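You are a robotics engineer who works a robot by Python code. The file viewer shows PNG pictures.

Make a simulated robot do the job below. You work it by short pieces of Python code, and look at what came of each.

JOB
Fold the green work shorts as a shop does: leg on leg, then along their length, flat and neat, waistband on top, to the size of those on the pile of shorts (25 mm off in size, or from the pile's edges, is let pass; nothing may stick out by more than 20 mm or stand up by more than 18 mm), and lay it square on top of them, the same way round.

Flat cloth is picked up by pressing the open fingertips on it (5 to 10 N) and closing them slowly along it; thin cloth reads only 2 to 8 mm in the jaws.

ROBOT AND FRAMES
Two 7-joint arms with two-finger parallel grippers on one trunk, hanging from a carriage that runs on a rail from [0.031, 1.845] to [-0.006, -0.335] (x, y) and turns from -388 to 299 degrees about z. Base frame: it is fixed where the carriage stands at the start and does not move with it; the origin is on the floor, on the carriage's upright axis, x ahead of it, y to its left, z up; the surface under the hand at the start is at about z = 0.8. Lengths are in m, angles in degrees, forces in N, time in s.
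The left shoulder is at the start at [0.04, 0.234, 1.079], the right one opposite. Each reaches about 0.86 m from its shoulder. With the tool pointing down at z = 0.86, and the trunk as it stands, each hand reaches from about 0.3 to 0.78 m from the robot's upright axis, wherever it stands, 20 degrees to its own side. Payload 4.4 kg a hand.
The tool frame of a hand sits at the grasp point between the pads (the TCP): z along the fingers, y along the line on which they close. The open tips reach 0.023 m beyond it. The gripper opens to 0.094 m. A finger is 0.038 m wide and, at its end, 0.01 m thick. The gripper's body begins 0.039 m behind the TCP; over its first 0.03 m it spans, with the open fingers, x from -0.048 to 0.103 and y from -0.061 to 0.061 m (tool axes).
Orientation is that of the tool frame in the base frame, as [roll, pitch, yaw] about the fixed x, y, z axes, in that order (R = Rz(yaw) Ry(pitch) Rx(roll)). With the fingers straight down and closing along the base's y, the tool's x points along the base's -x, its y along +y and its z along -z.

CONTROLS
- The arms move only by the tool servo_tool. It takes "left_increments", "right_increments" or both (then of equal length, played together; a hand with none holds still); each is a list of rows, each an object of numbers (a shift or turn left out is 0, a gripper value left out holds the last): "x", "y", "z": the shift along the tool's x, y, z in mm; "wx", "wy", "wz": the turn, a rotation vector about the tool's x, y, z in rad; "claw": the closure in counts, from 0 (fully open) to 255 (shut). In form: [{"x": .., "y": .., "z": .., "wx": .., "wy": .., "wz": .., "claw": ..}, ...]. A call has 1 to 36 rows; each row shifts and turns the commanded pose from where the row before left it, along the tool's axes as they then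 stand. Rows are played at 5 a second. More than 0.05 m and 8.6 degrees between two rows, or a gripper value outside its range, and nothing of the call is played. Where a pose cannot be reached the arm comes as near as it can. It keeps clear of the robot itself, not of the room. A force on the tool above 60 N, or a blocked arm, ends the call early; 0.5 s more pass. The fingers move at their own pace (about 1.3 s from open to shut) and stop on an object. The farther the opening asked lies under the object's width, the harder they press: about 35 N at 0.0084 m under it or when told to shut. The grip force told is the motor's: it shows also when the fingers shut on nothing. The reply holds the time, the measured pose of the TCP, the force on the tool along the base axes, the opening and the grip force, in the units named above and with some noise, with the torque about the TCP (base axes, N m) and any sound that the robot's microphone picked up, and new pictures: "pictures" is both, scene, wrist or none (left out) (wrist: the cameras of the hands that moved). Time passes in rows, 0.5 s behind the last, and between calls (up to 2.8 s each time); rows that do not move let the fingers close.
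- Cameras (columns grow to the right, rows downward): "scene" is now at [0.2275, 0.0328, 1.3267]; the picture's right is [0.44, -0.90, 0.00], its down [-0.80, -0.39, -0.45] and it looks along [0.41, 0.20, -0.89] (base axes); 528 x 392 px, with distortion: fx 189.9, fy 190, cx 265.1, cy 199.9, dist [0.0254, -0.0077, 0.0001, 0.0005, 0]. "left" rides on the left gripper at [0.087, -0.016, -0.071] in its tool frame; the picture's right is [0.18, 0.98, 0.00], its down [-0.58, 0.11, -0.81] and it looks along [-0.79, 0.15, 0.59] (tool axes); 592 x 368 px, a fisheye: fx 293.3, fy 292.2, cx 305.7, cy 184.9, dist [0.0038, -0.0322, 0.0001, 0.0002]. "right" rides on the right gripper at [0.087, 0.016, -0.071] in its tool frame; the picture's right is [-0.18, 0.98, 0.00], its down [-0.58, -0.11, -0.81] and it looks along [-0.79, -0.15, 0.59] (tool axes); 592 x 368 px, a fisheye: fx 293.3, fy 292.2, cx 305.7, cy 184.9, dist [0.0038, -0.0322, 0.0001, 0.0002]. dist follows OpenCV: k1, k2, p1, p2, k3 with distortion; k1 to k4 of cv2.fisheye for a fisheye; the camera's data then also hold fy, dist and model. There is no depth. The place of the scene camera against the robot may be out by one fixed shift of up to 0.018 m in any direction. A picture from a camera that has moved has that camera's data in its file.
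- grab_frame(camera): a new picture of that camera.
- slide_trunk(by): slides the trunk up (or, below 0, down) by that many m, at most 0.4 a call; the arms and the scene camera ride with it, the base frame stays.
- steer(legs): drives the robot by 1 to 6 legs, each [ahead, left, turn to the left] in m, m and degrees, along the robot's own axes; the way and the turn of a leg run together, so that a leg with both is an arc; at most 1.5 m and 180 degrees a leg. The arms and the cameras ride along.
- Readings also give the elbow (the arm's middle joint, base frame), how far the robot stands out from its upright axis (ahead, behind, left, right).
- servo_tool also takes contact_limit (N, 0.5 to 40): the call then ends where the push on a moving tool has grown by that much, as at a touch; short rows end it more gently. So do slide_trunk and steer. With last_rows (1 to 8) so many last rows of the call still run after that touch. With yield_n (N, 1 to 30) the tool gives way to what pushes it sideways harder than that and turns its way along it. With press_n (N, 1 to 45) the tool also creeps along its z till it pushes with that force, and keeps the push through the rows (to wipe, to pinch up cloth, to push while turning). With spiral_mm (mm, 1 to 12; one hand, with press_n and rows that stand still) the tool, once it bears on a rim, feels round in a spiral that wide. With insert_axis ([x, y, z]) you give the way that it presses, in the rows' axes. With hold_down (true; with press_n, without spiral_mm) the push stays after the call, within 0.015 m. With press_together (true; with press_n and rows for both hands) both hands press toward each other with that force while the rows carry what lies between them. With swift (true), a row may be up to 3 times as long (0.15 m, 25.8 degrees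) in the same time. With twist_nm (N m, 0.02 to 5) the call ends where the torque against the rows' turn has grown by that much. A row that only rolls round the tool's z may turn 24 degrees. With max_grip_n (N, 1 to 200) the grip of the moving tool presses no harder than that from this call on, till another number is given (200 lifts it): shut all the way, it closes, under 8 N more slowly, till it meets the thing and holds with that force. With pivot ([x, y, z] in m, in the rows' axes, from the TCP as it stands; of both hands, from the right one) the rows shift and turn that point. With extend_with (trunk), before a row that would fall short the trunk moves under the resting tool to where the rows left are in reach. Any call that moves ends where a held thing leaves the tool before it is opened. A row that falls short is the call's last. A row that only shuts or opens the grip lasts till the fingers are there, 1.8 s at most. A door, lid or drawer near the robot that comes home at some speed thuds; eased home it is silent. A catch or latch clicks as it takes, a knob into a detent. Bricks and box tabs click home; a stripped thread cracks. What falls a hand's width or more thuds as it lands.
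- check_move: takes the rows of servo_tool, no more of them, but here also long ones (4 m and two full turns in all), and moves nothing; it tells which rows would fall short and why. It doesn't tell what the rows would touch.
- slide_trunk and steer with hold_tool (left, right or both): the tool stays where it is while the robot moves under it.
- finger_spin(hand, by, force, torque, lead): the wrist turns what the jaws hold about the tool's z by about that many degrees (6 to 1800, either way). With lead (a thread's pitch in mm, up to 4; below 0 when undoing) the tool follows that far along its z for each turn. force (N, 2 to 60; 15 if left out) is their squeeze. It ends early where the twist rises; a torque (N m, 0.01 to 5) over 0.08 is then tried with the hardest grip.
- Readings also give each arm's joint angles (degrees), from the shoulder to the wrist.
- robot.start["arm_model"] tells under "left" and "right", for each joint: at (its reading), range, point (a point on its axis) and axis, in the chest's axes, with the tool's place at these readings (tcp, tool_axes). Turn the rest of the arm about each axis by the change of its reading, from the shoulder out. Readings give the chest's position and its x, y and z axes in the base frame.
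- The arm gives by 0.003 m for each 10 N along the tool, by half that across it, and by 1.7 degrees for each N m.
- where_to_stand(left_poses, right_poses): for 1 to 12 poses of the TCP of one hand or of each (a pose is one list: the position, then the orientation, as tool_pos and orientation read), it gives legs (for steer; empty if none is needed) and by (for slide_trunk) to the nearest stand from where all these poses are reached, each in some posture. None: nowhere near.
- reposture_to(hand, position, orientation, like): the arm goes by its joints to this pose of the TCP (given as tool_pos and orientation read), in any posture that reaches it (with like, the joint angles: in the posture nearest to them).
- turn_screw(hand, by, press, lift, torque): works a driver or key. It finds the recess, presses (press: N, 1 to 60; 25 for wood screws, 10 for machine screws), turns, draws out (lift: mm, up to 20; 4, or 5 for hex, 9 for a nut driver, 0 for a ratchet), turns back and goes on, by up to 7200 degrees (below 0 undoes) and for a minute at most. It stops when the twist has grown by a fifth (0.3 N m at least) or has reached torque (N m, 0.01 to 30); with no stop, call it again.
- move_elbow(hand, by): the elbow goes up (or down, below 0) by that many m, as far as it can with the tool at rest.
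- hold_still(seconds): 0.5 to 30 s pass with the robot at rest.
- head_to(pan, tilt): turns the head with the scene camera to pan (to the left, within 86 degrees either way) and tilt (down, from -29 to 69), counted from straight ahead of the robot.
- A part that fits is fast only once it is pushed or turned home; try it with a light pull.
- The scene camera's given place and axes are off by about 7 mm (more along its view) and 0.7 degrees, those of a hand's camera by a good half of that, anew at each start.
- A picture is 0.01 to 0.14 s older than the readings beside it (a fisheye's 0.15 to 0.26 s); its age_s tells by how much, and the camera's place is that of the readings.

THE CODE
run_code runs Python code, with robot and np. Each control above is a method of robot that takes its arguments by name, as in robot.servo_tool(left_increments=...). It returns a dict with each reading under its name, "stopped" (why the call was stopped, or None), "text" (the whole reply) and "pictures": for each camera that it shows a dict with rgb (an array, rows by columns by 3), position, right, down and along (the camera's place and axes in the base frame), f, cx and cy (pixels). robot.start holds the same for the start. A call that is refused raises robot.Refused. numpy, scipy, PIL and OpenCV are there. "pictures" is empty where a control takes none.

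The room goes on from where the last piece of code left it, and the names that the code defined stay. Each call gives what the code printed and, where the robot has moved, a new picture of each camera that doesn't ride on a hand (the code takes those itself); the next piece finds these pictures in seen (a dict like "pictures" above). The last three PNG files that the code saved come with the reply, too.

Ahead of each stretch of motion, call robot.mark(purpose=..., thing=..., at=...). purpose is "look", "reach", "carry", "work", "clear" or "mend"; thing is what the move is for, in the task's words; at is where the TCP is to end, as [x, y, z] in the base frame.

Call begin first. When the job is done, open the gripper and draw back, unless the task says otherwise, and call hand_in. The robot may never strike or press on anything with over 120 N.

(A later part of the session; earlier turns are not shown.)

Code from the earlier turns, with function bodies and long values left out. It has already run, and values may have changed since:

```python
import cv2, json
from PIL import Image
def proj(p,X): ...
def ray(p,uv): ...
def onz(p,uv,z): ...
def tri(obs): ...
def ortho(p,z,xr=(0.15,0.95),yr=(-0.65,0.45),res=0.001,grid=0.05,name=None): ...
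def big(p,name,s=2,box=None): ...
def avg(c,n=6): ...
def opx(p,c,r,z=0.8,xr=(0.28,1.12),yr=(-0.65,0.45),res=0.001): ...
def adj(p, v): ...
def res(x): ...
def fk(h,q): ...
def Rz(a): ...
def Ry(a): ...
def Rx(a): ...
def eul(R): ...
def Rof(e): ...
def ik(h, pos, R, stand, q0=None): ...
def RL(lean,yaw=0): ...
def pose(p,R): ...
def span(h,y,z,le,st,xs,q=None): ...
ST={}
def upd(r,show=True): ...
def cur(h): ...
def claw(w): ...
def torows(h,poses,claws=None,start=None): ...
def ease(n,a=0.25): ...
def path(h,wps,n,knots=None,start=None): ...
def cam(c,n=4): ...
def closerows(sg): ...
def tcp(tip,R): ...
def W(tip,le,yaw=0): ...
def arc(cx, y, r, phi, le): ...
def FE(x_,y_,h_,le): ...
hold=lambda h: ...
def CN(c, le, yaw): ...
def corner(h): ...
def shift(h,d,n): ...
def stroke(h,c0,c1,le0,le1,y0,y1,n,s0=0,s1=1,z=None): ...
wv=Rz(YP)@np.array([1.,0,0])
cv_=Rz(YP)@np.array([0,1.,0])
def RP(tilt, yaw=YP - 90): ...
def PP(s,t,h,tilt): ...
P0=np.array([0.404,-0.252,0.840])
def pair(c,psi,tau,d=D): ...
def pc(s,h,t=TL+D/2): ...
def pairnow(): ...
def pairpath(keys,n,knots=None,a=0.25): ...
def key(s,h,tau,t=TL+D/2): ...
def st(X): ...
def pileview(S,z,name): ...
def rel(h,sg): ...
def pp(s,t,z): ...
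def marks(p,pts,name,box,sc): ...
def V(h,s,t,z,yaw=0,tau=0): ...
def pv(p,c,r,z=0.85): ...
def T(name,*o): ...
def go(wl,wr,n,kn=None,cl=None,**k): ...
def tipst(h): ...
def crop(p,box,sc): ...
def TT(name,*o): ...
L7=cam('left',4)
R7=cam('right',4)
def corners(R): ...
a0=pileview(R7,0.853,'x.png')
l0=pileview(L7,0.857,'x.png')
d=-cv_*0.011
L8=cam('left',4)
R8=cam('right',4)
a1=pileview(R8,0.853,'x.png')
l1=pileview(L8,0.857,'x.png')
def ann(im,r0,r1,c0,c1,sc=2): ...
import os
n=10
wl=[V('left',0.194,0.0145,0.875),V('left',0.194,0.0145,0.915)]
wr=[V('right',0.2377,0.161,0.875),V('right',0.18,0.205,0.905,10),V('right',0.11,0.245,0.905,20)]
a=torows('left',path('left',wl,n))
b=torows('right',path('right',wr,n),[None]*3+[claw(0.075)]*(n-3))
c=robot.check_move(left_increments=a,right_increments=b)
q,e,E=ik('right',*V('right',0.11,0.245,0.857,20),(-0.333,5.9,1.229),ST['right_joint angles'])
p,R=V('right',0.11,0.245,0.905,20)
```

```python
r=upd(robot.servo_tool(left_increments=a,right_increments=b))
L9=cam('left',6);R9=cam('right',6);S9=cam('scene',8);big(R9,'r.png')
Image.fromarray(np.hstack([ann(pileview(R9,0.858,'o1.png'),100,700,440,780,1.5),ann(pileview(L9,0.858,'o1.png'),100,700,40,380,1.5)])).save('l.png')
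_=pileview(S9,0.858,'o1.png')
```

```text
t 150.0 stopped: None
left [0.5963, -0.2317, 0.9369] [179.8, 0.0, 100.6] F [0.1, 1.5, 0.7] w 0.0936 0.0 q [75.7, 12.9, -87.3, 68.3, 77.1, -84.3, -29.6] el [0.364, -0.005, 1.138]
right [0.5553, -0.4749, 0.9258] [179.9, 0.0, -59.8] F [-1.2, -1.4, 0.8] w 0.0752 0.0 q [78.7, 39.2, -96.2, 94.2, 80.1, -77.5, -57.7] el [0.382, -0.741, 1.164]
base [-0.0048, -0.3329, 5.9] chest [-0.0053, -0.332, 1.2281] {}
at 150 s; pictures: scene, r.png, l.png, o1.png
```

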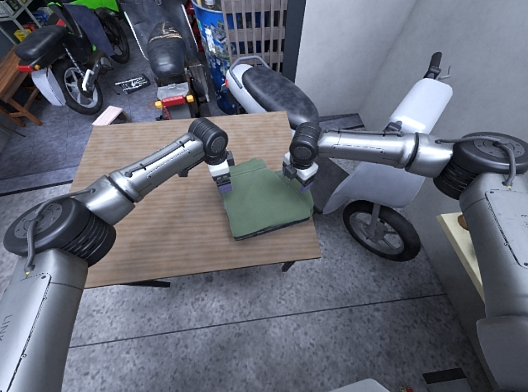

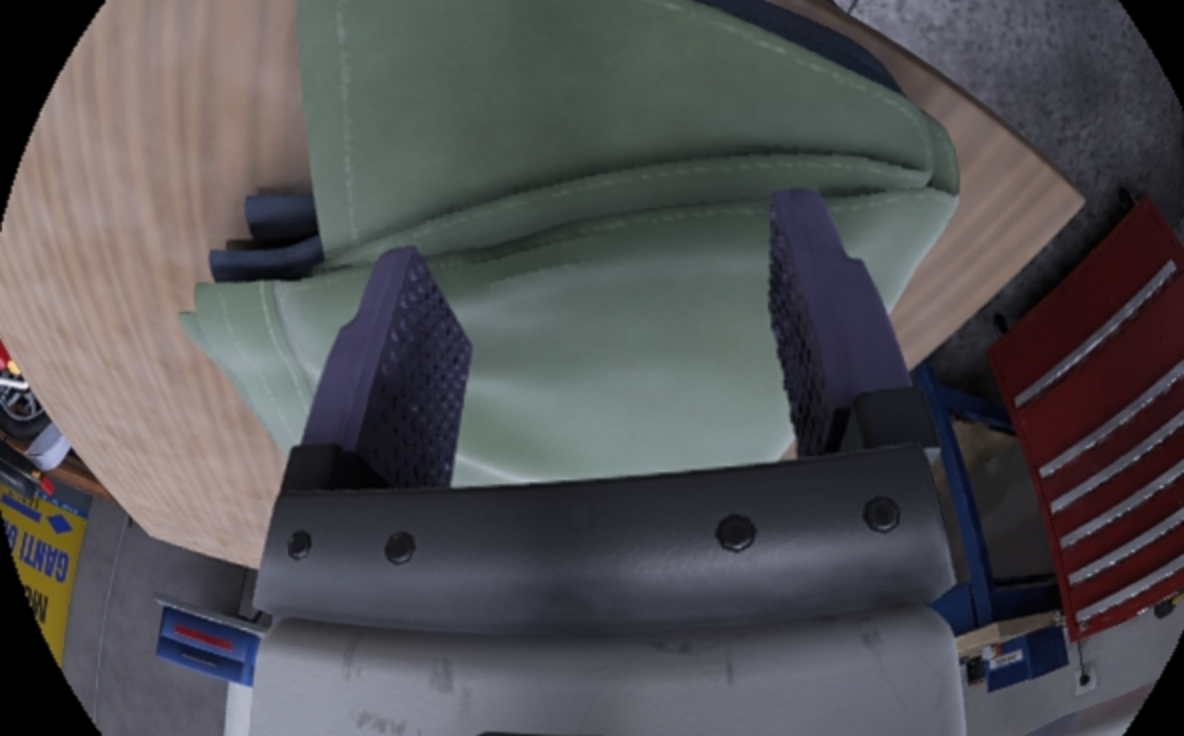

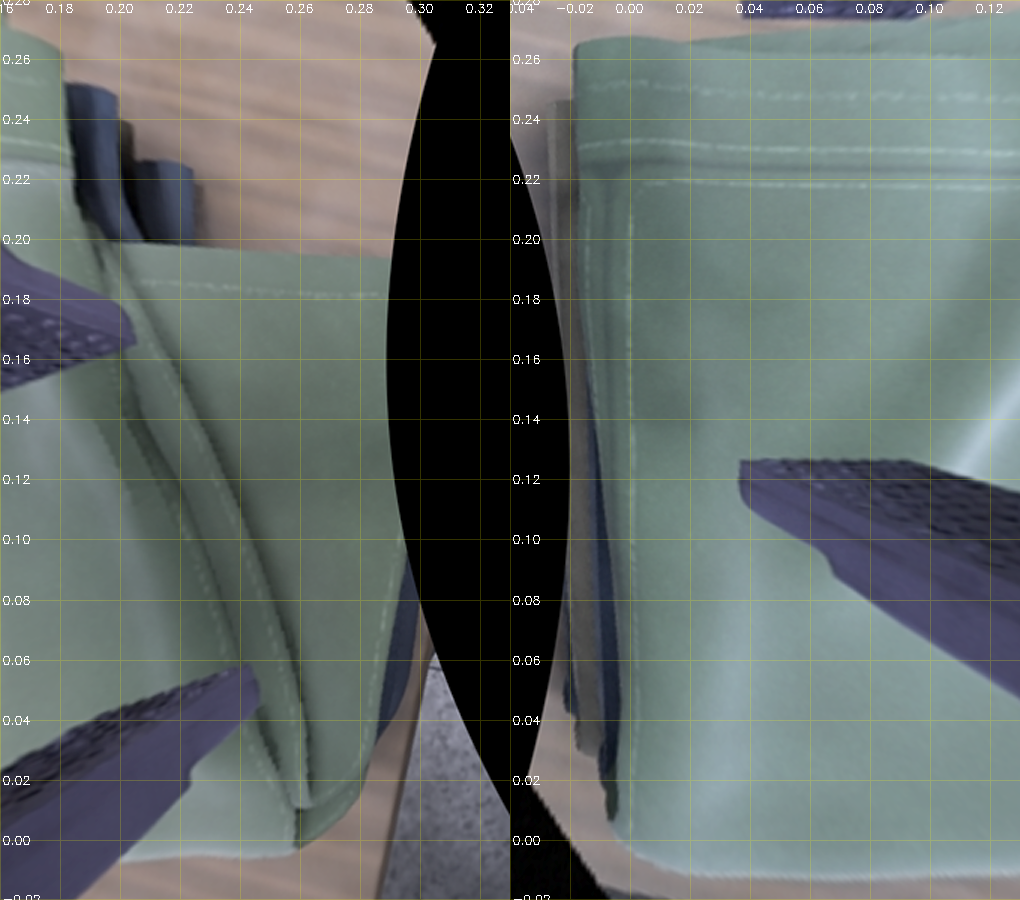

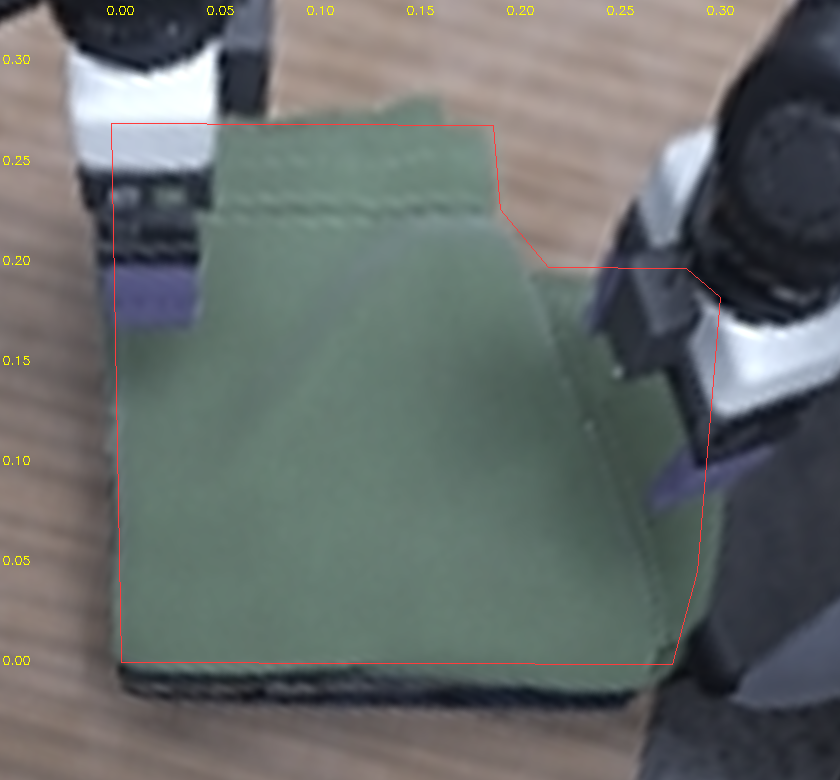

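```python
r=go(None,[V('right',0.1006,0.2525,0.872,20)],5,cl=0.054)
R10=cam('right',6);big(R10,'r.png')
print(tipst('right'))
Image.fromarray(np.hstack([ann(pileview(R10,0.860,'o1.png'),240,700,440,720,2),ann(pileview(R9,0.860,'o1.png'),240,700,440,720,2)])).save('o1.png')
```

```text
t 151.3 stopped: None
left [0.5962, -0.2316, 0.9368] [179.8, 0.0, 100.6] F [0.0, 1.5, 0.7] w 0.0936 0.0 q [75.7, 12.9, -87.3, 68.2, 77.1, -84.3, -29.6] el [0.364, -0.005, 1.138]
right [0.5489, -0.4822, 0.8951] [179.9, 0.0, -59.3] F [-0.9, -0.1, 1.4] w 0.0542 0.1 q [75.8, 39.7, -97.1, 93.7, 77.7, -74.9, -58.4] el [0.377, -0.744, 1.149]
base [-0.0048, -0.3329, 5.9] chest [-0.0054, -0.3319, 1.2281] {}
[0.1005 0.2528 0.8721]
at 151 s; pictures: scene, r.png, o1.png
```

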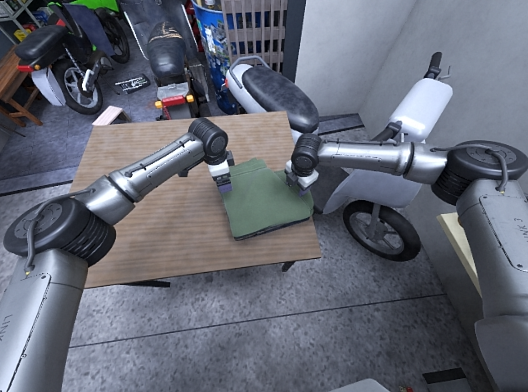

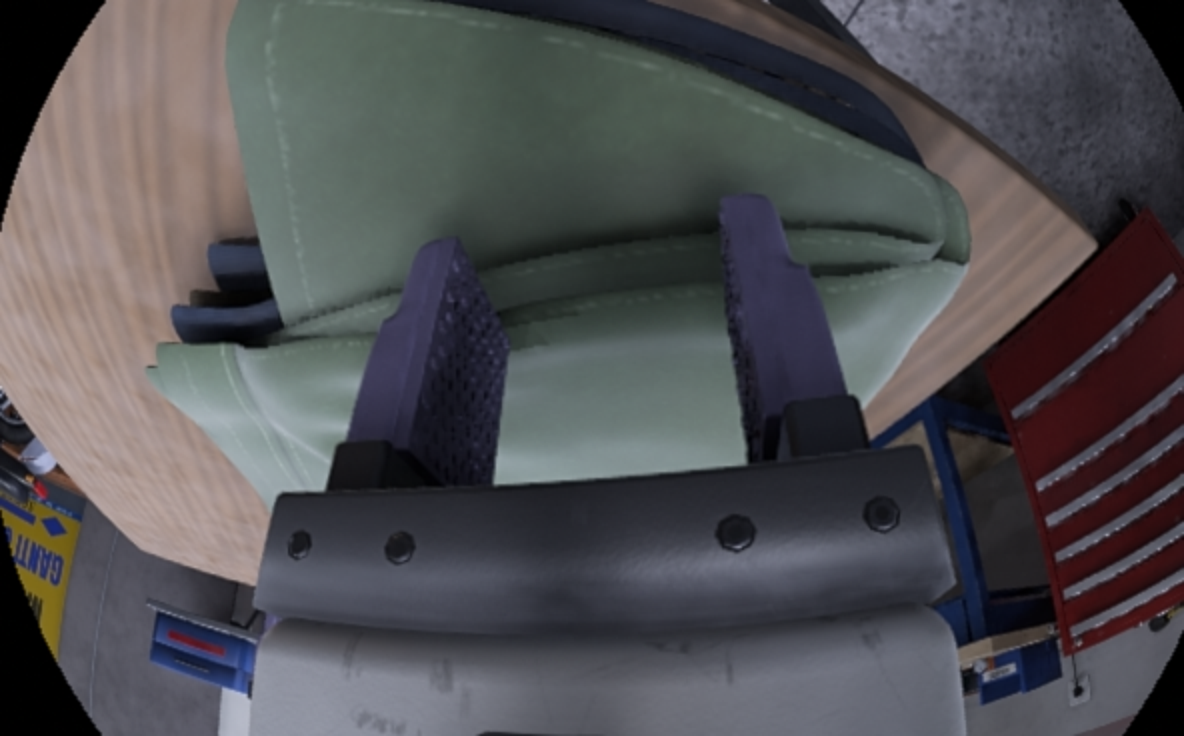

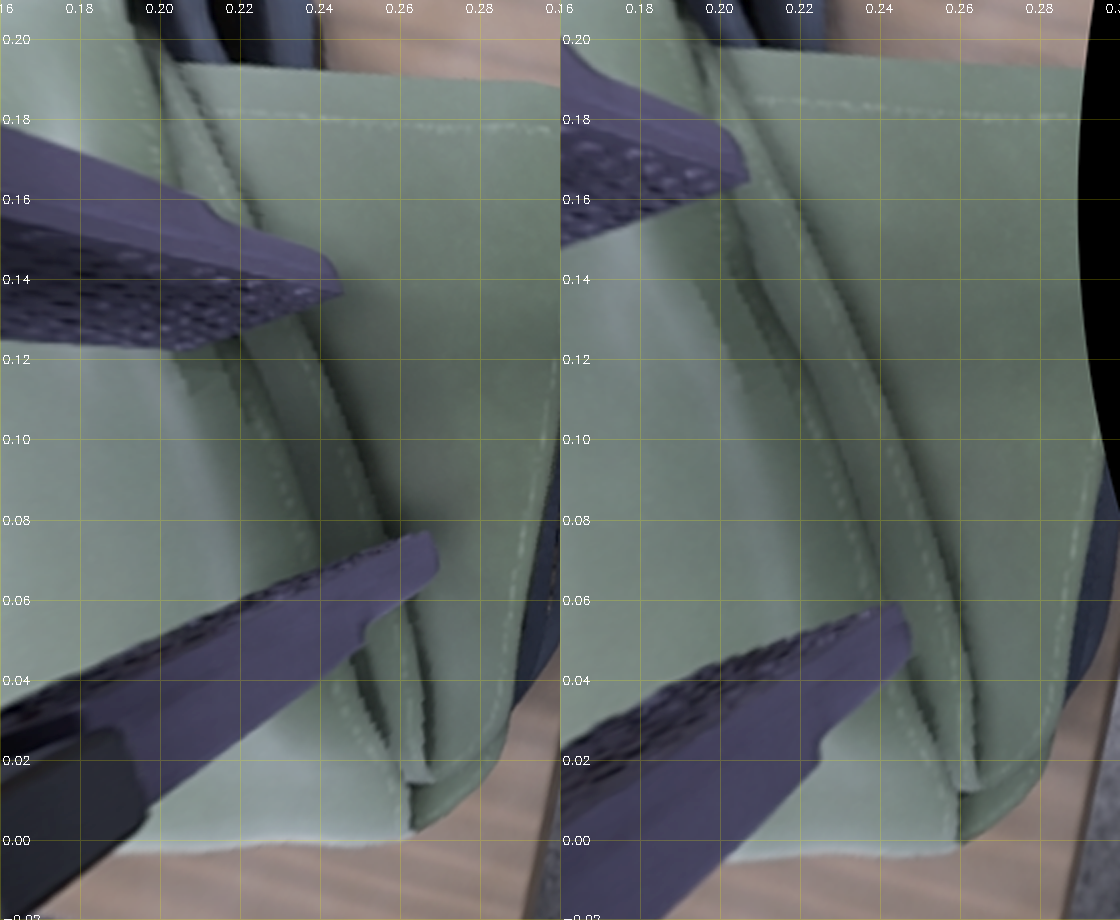

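```python
r=go(None,[V('right',0.1006,0.2520,0.8585,20)],3)
r=upd(robot.servo_tool(right_increments=[{}]*6,press_n=4.5));t0=tipst('right');print(t0)
rows=torows('right',path('right',[V('right',t0[0]-0.023,t0[1]+0.008,t0[2],15.5)],8))+[{}]
robot.mark(purpose='mend',thing='the green work shorts',at=[float(v) for v in V('right',t0[0]-0.023,t0[1]+0.008,t0[2],15.5)[0]])
r=upd(robot.servo_tool(right_increments=rows,press_n=4.5));print(tipst('right'))
L11=cam('left',6);R11=cam('right',6);S11=cam('scene',8);big(R11,'r.png')
Image.fromarray(np.hstack([ann(pileview(L11,0.857,'o1.png'),40,700,40,500,1.3),ann(pileview(R11,0.857,'o1.png'),40,700,340,780,1.3)])).save('l.png')
_=pileview(S11,0.858,'o1.png')
```

```text
t 152.2 stopped: None
left [0.5963, -0.2317, 0.9369] [179.8, 0.0, 100.6] F [0.1, 1.4, 0.7] w 0.0936 0.1 q [75.7, 12.9, -87.3, 68.2, 77.1, -84.3, -29.6] el [0.364, -0.005, 1.138]
right [0.5487, -0.4809, 0.8818] [-179.8, -0.3, -59.3] F [-3.5, -0.2, 1.1] w 0.0542 0.1 q [74.6, 39.1, -97.4, 92.9, 76.4, -73.7, -58.3] el [0.377, -0.741, 1.142]
base [-0.0048, -0.3329, 5.9] chest [-0.0054, -0.332, 1.2281] {}
t 154.0 stopped: None
left [0.5964, -0.2318, 0.9368] [179.8, 0.0, 100.6] F [0.0, 1.5, 0.7] w 0.0936 0.1 q [75.7, 12.9, -87.3, 68.2, 77.1, -84.3, -29.6] el [0.364, -0.005, 1.138]
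right [0.5493, -0.4811, 0.8791] [-179.8, -0.2, -59.3] F [-3.4, -2.4, 5.0] w 0.0542 0.0 q [74.3, 39.0, -97.4, 92.5, 76.3, -73.5, -58.5] el [0.377, -0.741, 1.14]
base [-0.0048, -0.3329, 5.9] chest [-0.0053, -0.332, 1.2281] {}
[0.1012 0.2518 0.8561]
t 156.0 stopped: None
left [0.5971, -0.2313, 0.9372] [179.8, 0.0, 100.6] F [-0.1, 1.3, 0.6] w 0.0936 0.1 q [75.7, 12.9, -87.3, 68.2, 77.1, -84.3, -29.6] el [0.364, -0.005, 1.138]
right [0.5302, -0.4924, 0.8789] [-179.8, 0.3, -64.2] F [0.3, 0.6, 4.9] w 0.0541 0.1 q [73.4, 42.2, -97.1, 97.2, 75.2, -73.5, -52.0] el [0.366, -0.759, 1.139]
base [-0.0048, -0.3329, 5.9] chest [-0.0048, -0.3317, 1.2281] {}
[0.0803 0.2592 0.8559]
at 156 s; pictures: scene, r.png, l.png, o1.png
```

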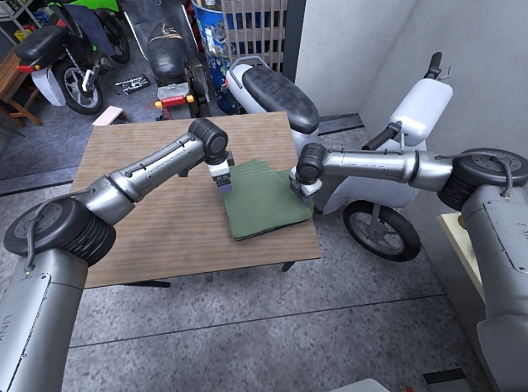

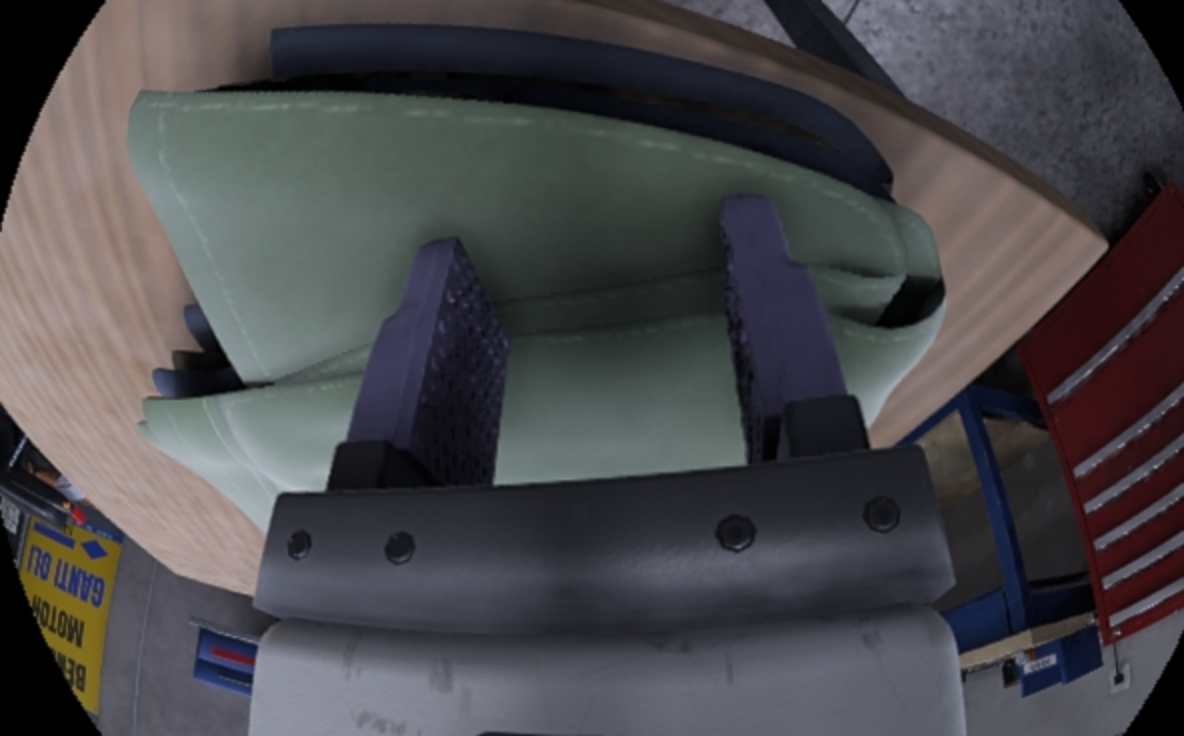

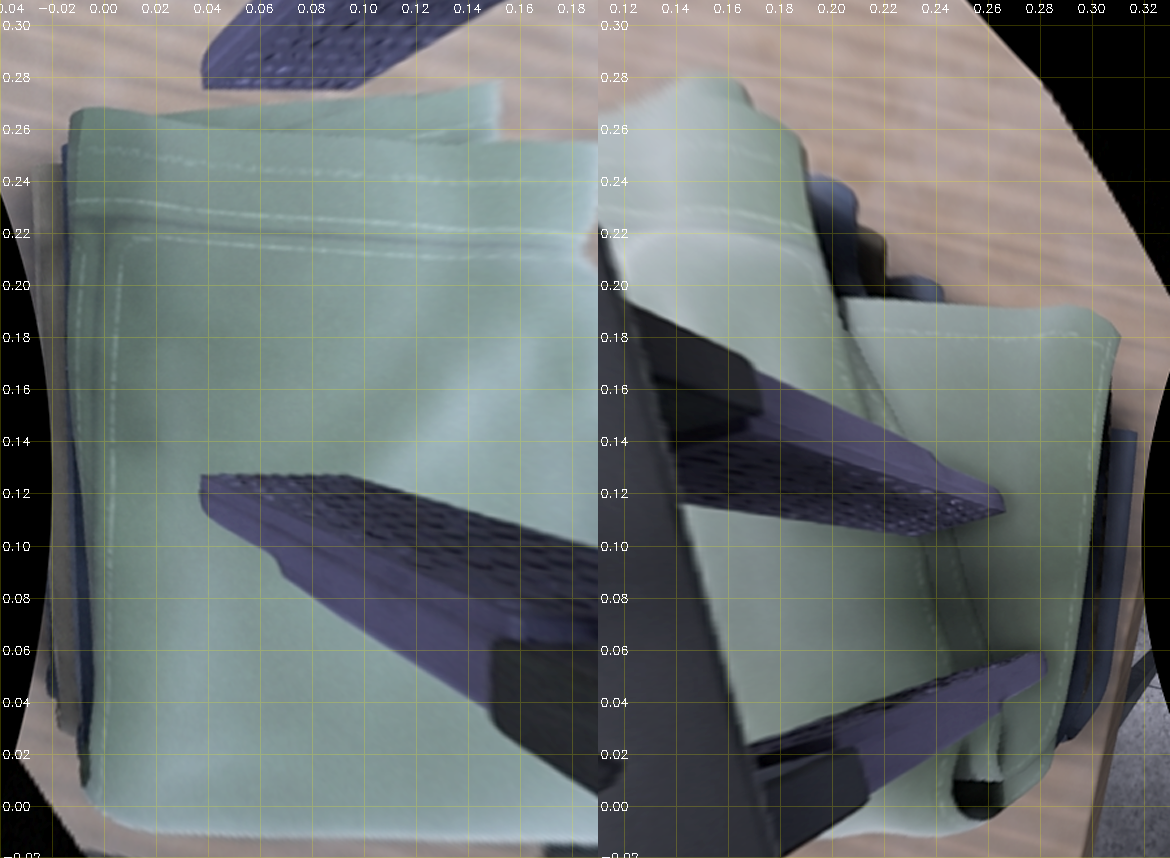

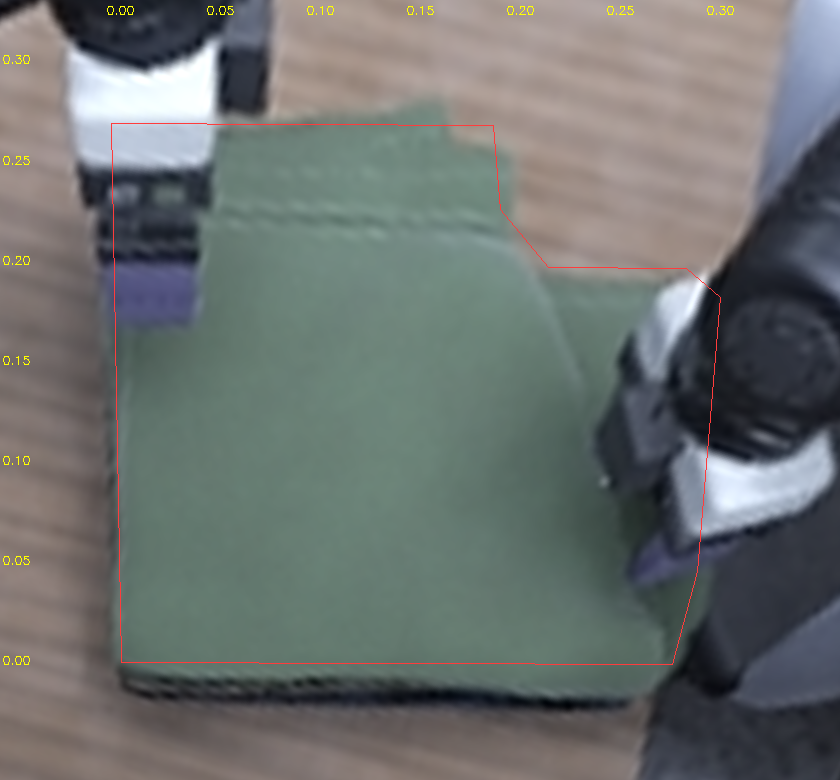

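```python
def view(p,z,s0,s1,t0,t1,res=0.0002,g=0.7,hp=False):
    s_=np.arange(s1,s0,-res);t_=np.arange(t0,t1,res)
    T_,Sg=np.meshgrid(t_,s_);X=P0+Sg[...,None]*wv-T_[...,None]*cv_;X[...,2]=z
    uv=proj(p,X).astype(np.float32);im=cv2.remap(np.ascontiguousarray(p['rgb']),uv[...,0],uv[...,1],cv2.INTER_CUBIC)
    if hp:
        f=im.astype(np.float32).mean(2)+5;f=f/cv2.GaussianBlur(f,(0,0),25);im=np.clip(128+(f-1)*700,0,255).astype(np.uint8);im=np.dstack([im]*3)
    else: im=(255*(im/255.)**g).astype(np.uint8)
    im=np.ascontiguousarray(im)
    for v in np.arange(-0.06,0.36,0.02):
        c=int((v-t0)/res);r_=int((s1-v)/res)
        cv2.putText(im,f'{v:.2f}',(c-15,12),0,0.4,(255,255,0),1);cv2.putText(im,f'{v:.2f}',(2,r_+4),0,0.4,(255,255,0),1)
        for w in np.arange(-0.06,0.36,0.02):cv2.circle(im,(c,int((s1-w)/res)),1,(255,0,0),-1)
    return im
R11=cam('right',16)
Image.fromarray(np.hstack([view(p,0.858,-0.02,0.21,0.19,0.30,0.00022,hp=True) for p in (R9,R10,R11)])).save('o1.png')
Image.fromarray(np.vstack([view(p,0.855,0.20,0.30,-0.03,0.22,0.00022) for p in (L9,L11)])).save('l.png')
Image.fromarray(np.vstack([crop(p,(360,70,500,190),6) for p in (R10,R11)])).save('r.png')
```

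```text
at 156 s; pictures: o1.png, l.png, r.png
```

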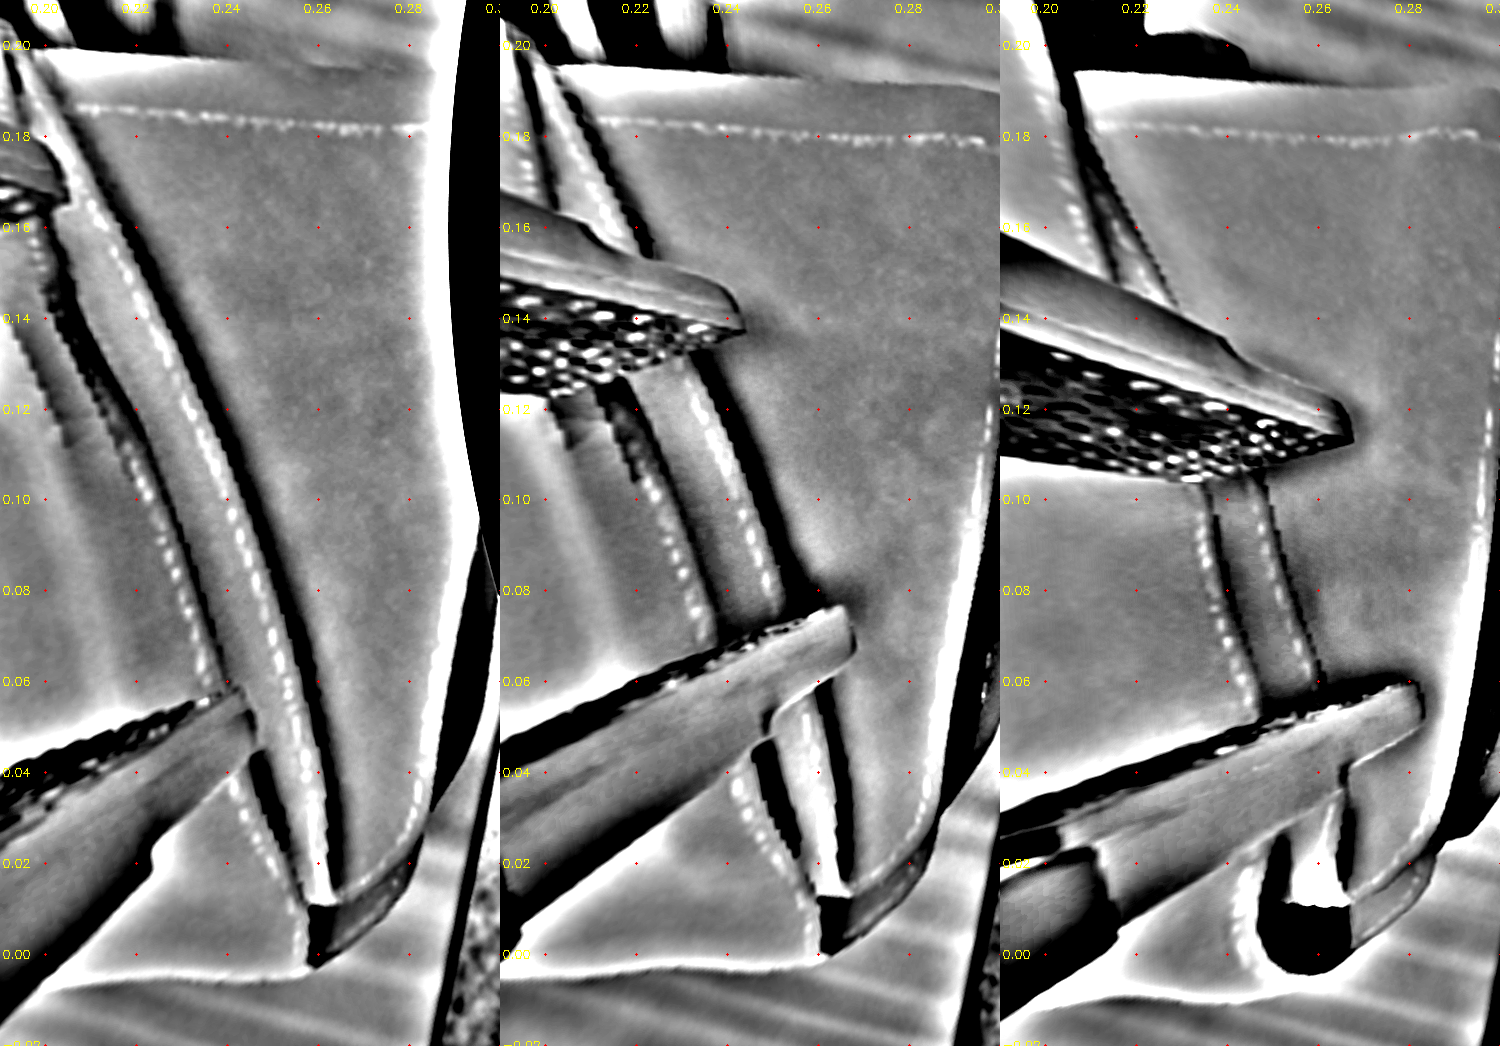

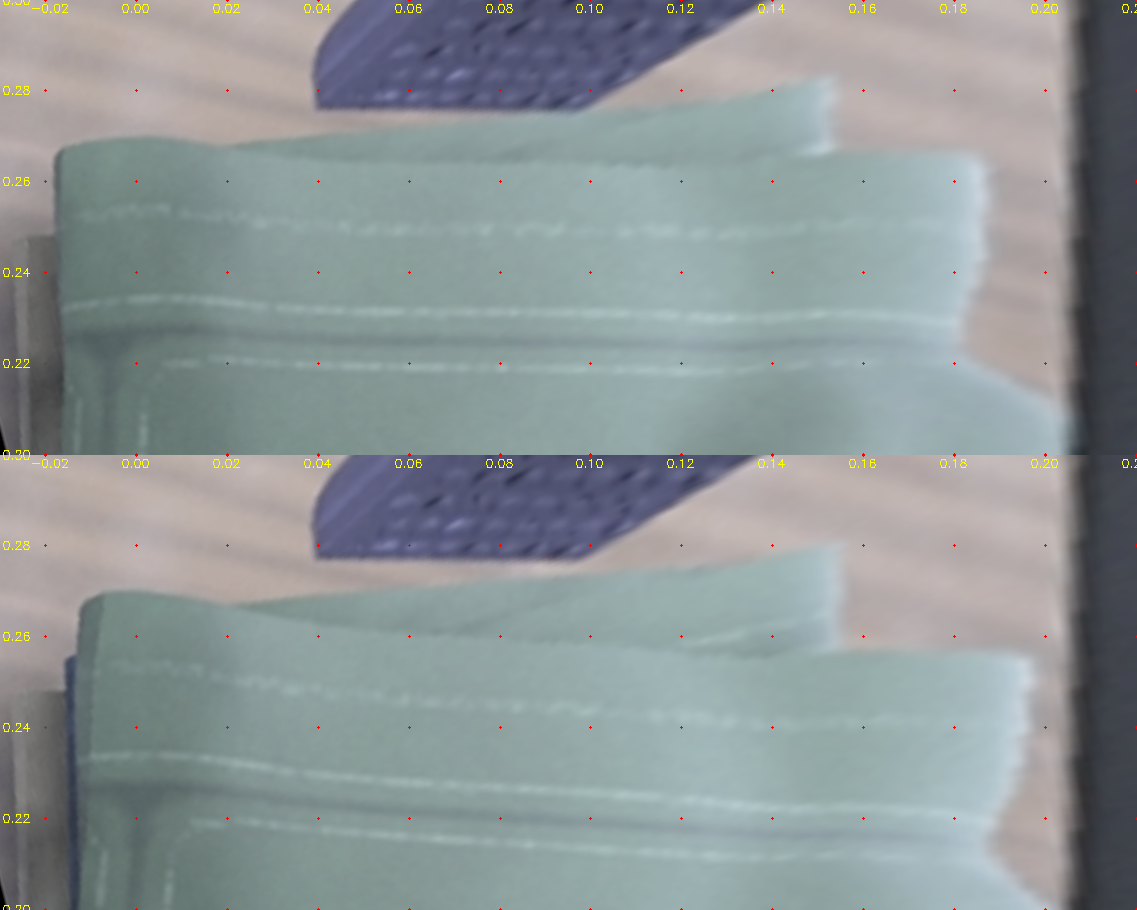

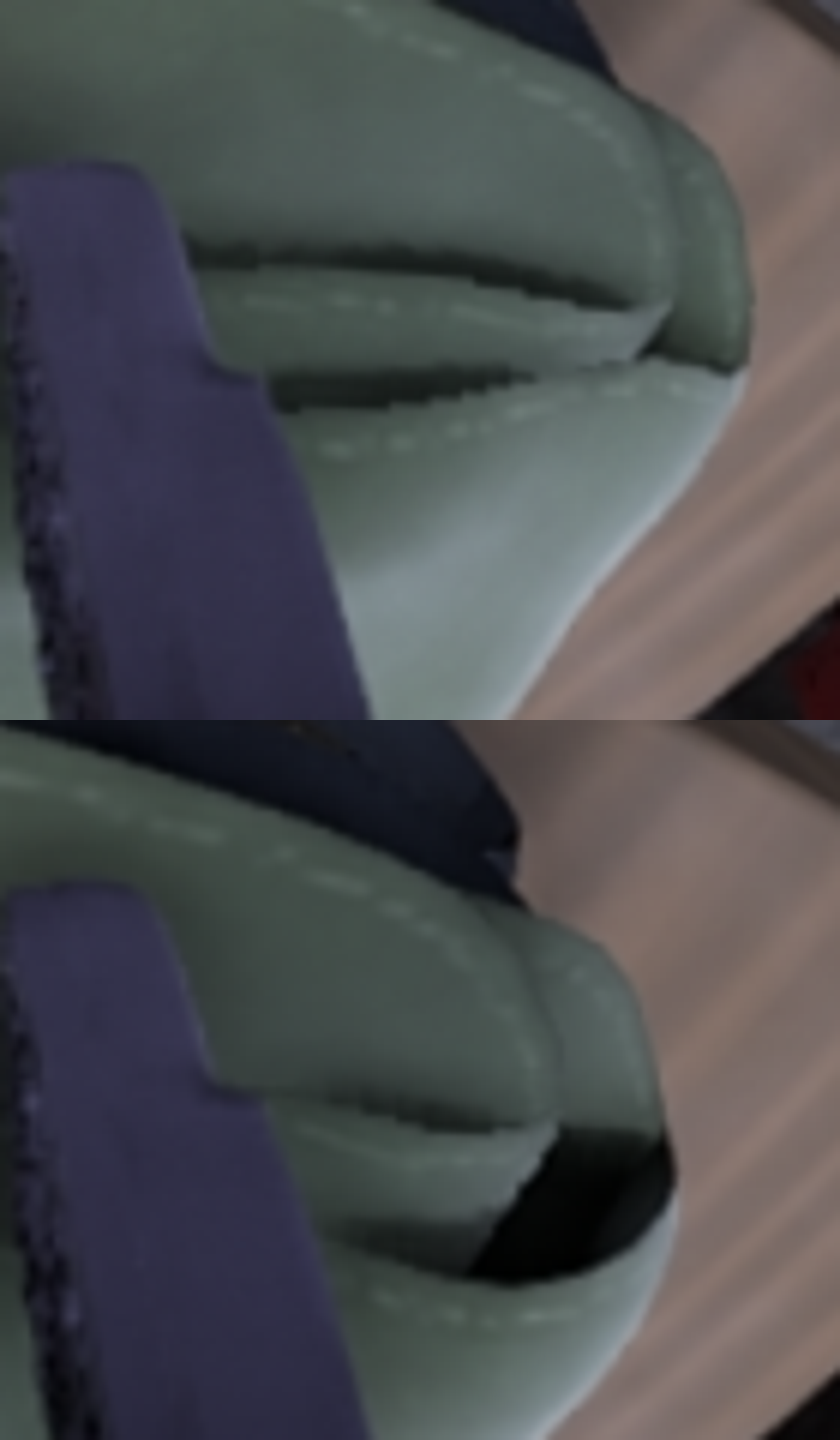

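```python
t0=tipst('right')
n=7
wr=[V('right',t0[0],t0[1],0.866,15.5),V('right',0.080,0.268,0.868,14),V('right',0.080,0.2695,0.862,14)]
b=torows('right',path('right',wr,n,[0,0.35,0.75,1]),[None]*3+[claw(0.027)]*(n-3))
r=upd(robot.servo_tool(right_increments=b));print(tipst('right'))
R12=cam('right',12);big(R12,'r.png')
Image.fromarray(np.hstack([view(R12,z,-0.02,0.21,0.19,0.31,0.00022,hp=hp) for z,hp in((0.857,False),(0.857,True),(0.862,True))])).save('o1.png')
```

```text
t 157.8 stopped: None
left [0.5962, -0.2315, 0.9368] [179.8, 0.0, 100.6] F [0.3, 2.1, 0.4] w 0.0936 0.0 q [75.7, 12.9, -87.3, 68.2, 77.1, -84.3, -29.6] el [0.364, -0.005, 1.138]
right [0.5293, -0.5028, 0.8826] [179.8, -0.1, -65.5] F [-1.7, 0.5, 1.5] w 0.0271 0.0 q [73.6, 43.4, -96.8, 97.7, 75.3, -74.2, -51.5] el [0.362, -0.766, 1.142]
base [-0.0048, -0.3329, 5.9] chest [-0.0054, -0.3319, 1.2281] {}
[0.0774 0.2695 0.8596]
at 158 s; pictures: scene, r.png, o1.png
```

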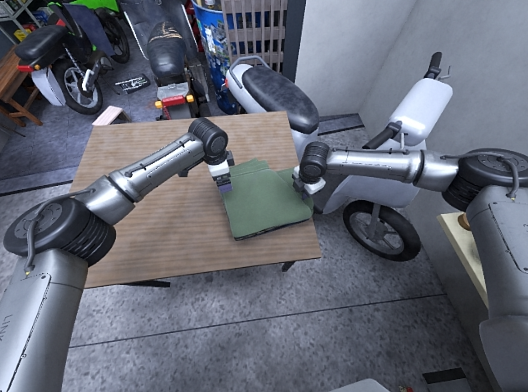

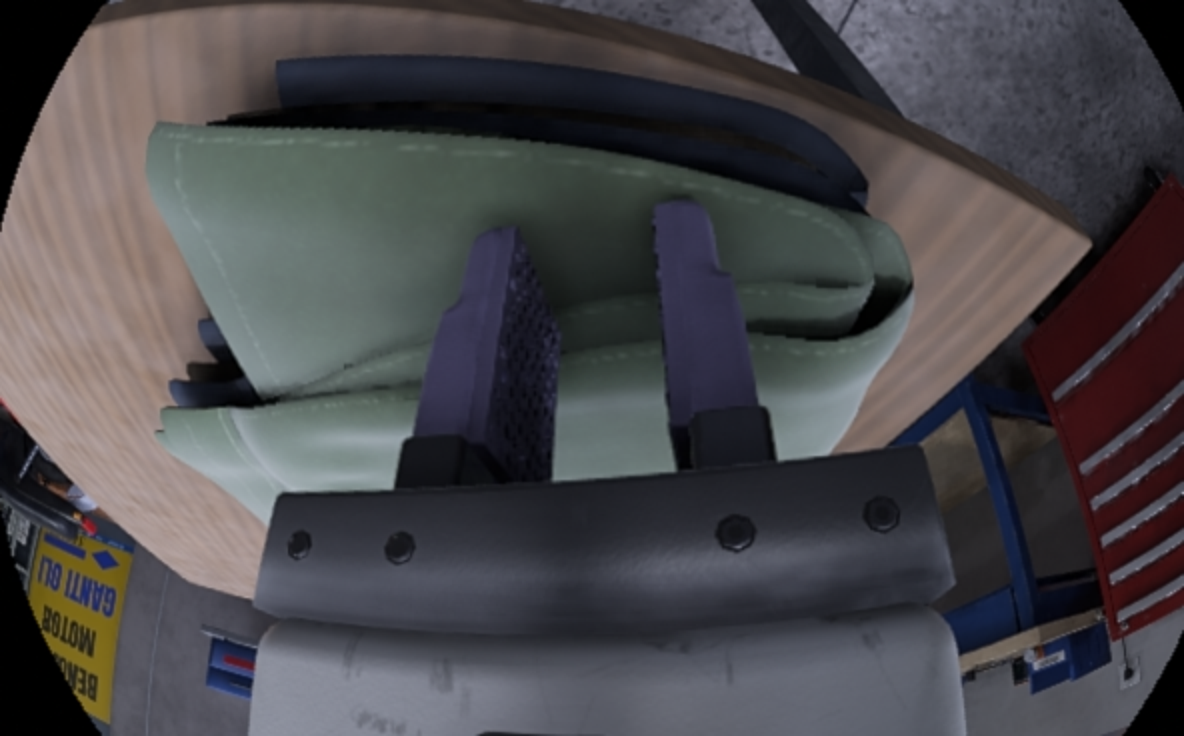

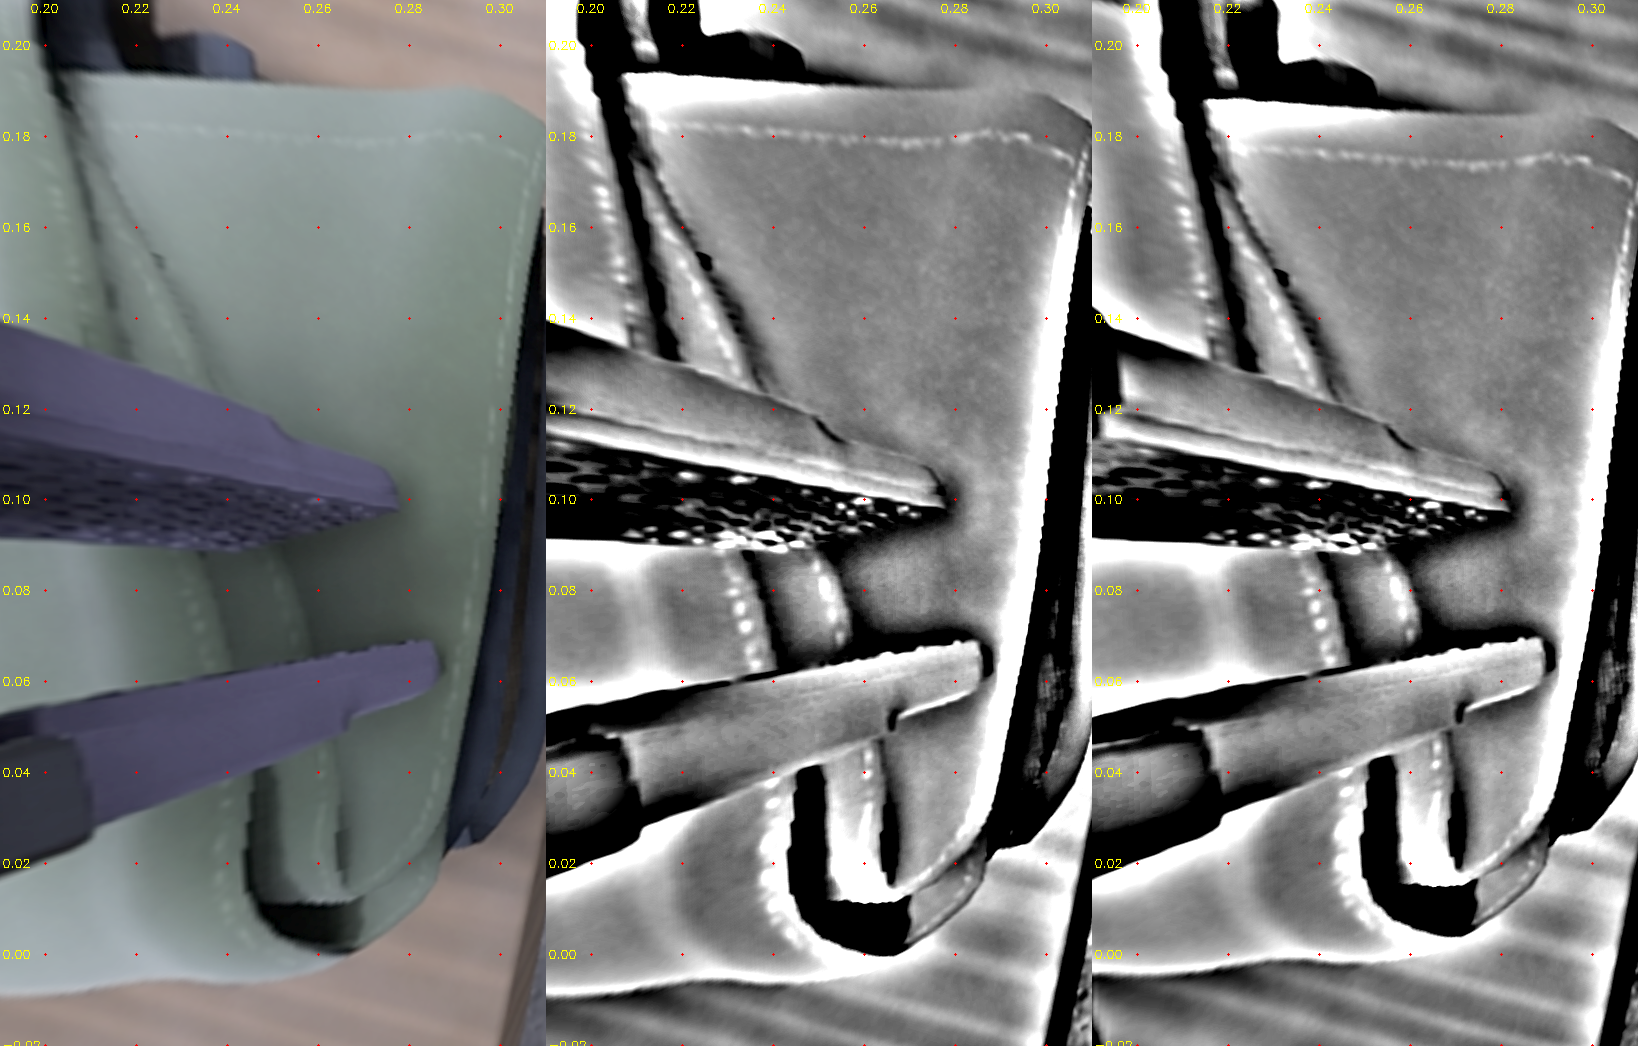

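```python
r=upd(robot.servo_tool(right_increments=[{}]*8,press_n=4.5));t0=tipst('right');print(t0)
rows=torows('right',path('right',[V('right',t0[0]-0.015,t0[1]+0.003,t0[2],12)],6))+[{}]
robot.mark(purpose='mend',thing='the green work shorts',at=[float(v) for v in V('right',t0[0]-0.015,t0[1]+0.003,t0[2],12)[0]])
r=upd(robot.servo_tool(right_increments=rows,press_n=4.5));print(tipst('right'))
L13=cam('left',8);R13=cam('right',10);S13=cam('scene',8);big(R13,'r.png')
Image.fromarray(np.vstack([view(p,0.855,0.20,0.30,-0.03,0.22,0.00022) for p in (L11,L13)])).save('l.png')
_=pileview(S13,0.858,'o1.png')
```

```text
t 159.6 stopped: None
left [0.5964, -0.2317, 0.9369] [179.8, 0.0, 100.6] F [0.3, 2.0, 0.4] w 0.0936 0.0 q [75.7, 12.9, -87.3, 68.2, 77.1, -84.3, -29.6] el [0.364, -0.005, 1.138]
right [0.5293, -0.5029, 0.8784] [179.9, -0.1, -65.5] F [-3.0, -0.2, 3.1] w 0.0271 0.0 q [73.2, 43.3, -96.8, 97.4, 75.0, -73.8, -51.6] el [0.362, -0.765, 1.14]
base [-0.0048, -0.3329, 5.9] chest [-0.0053, -0.3319, 1.2281] {}
[0.0774 0.2696 0.8554]
t 161.2 stopped: None
left [0.597, -0.2316, 0.9371] [179.8, 0.0, 100.6] F [0.2, 1.4, -0.2] w 0.0936 0.2 q [75.7, 12.9, -87.3, 68.2, 77.1, -84.3, -29.6] el [0.364, -0.005, 1.138]
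right [0.5164, -0.5084, 0.8775] [-179.9, 0.0, -67.8] F [0.4, -0.1, 4.5] w 0.0271 0.1 q [72.5, 45.1, -96.8, 100.5, 73.8, -73.7, -47.9] el [0.354, -0.775, 1.139]
base [-0.0048, -0.3329, 5.9] chest [-0.0048, -0.3319, 1.2281] {}
[0.0638 0.2726 0.8545]
at 161 s; pictures: scene, r.png, l.png, o1.png
```

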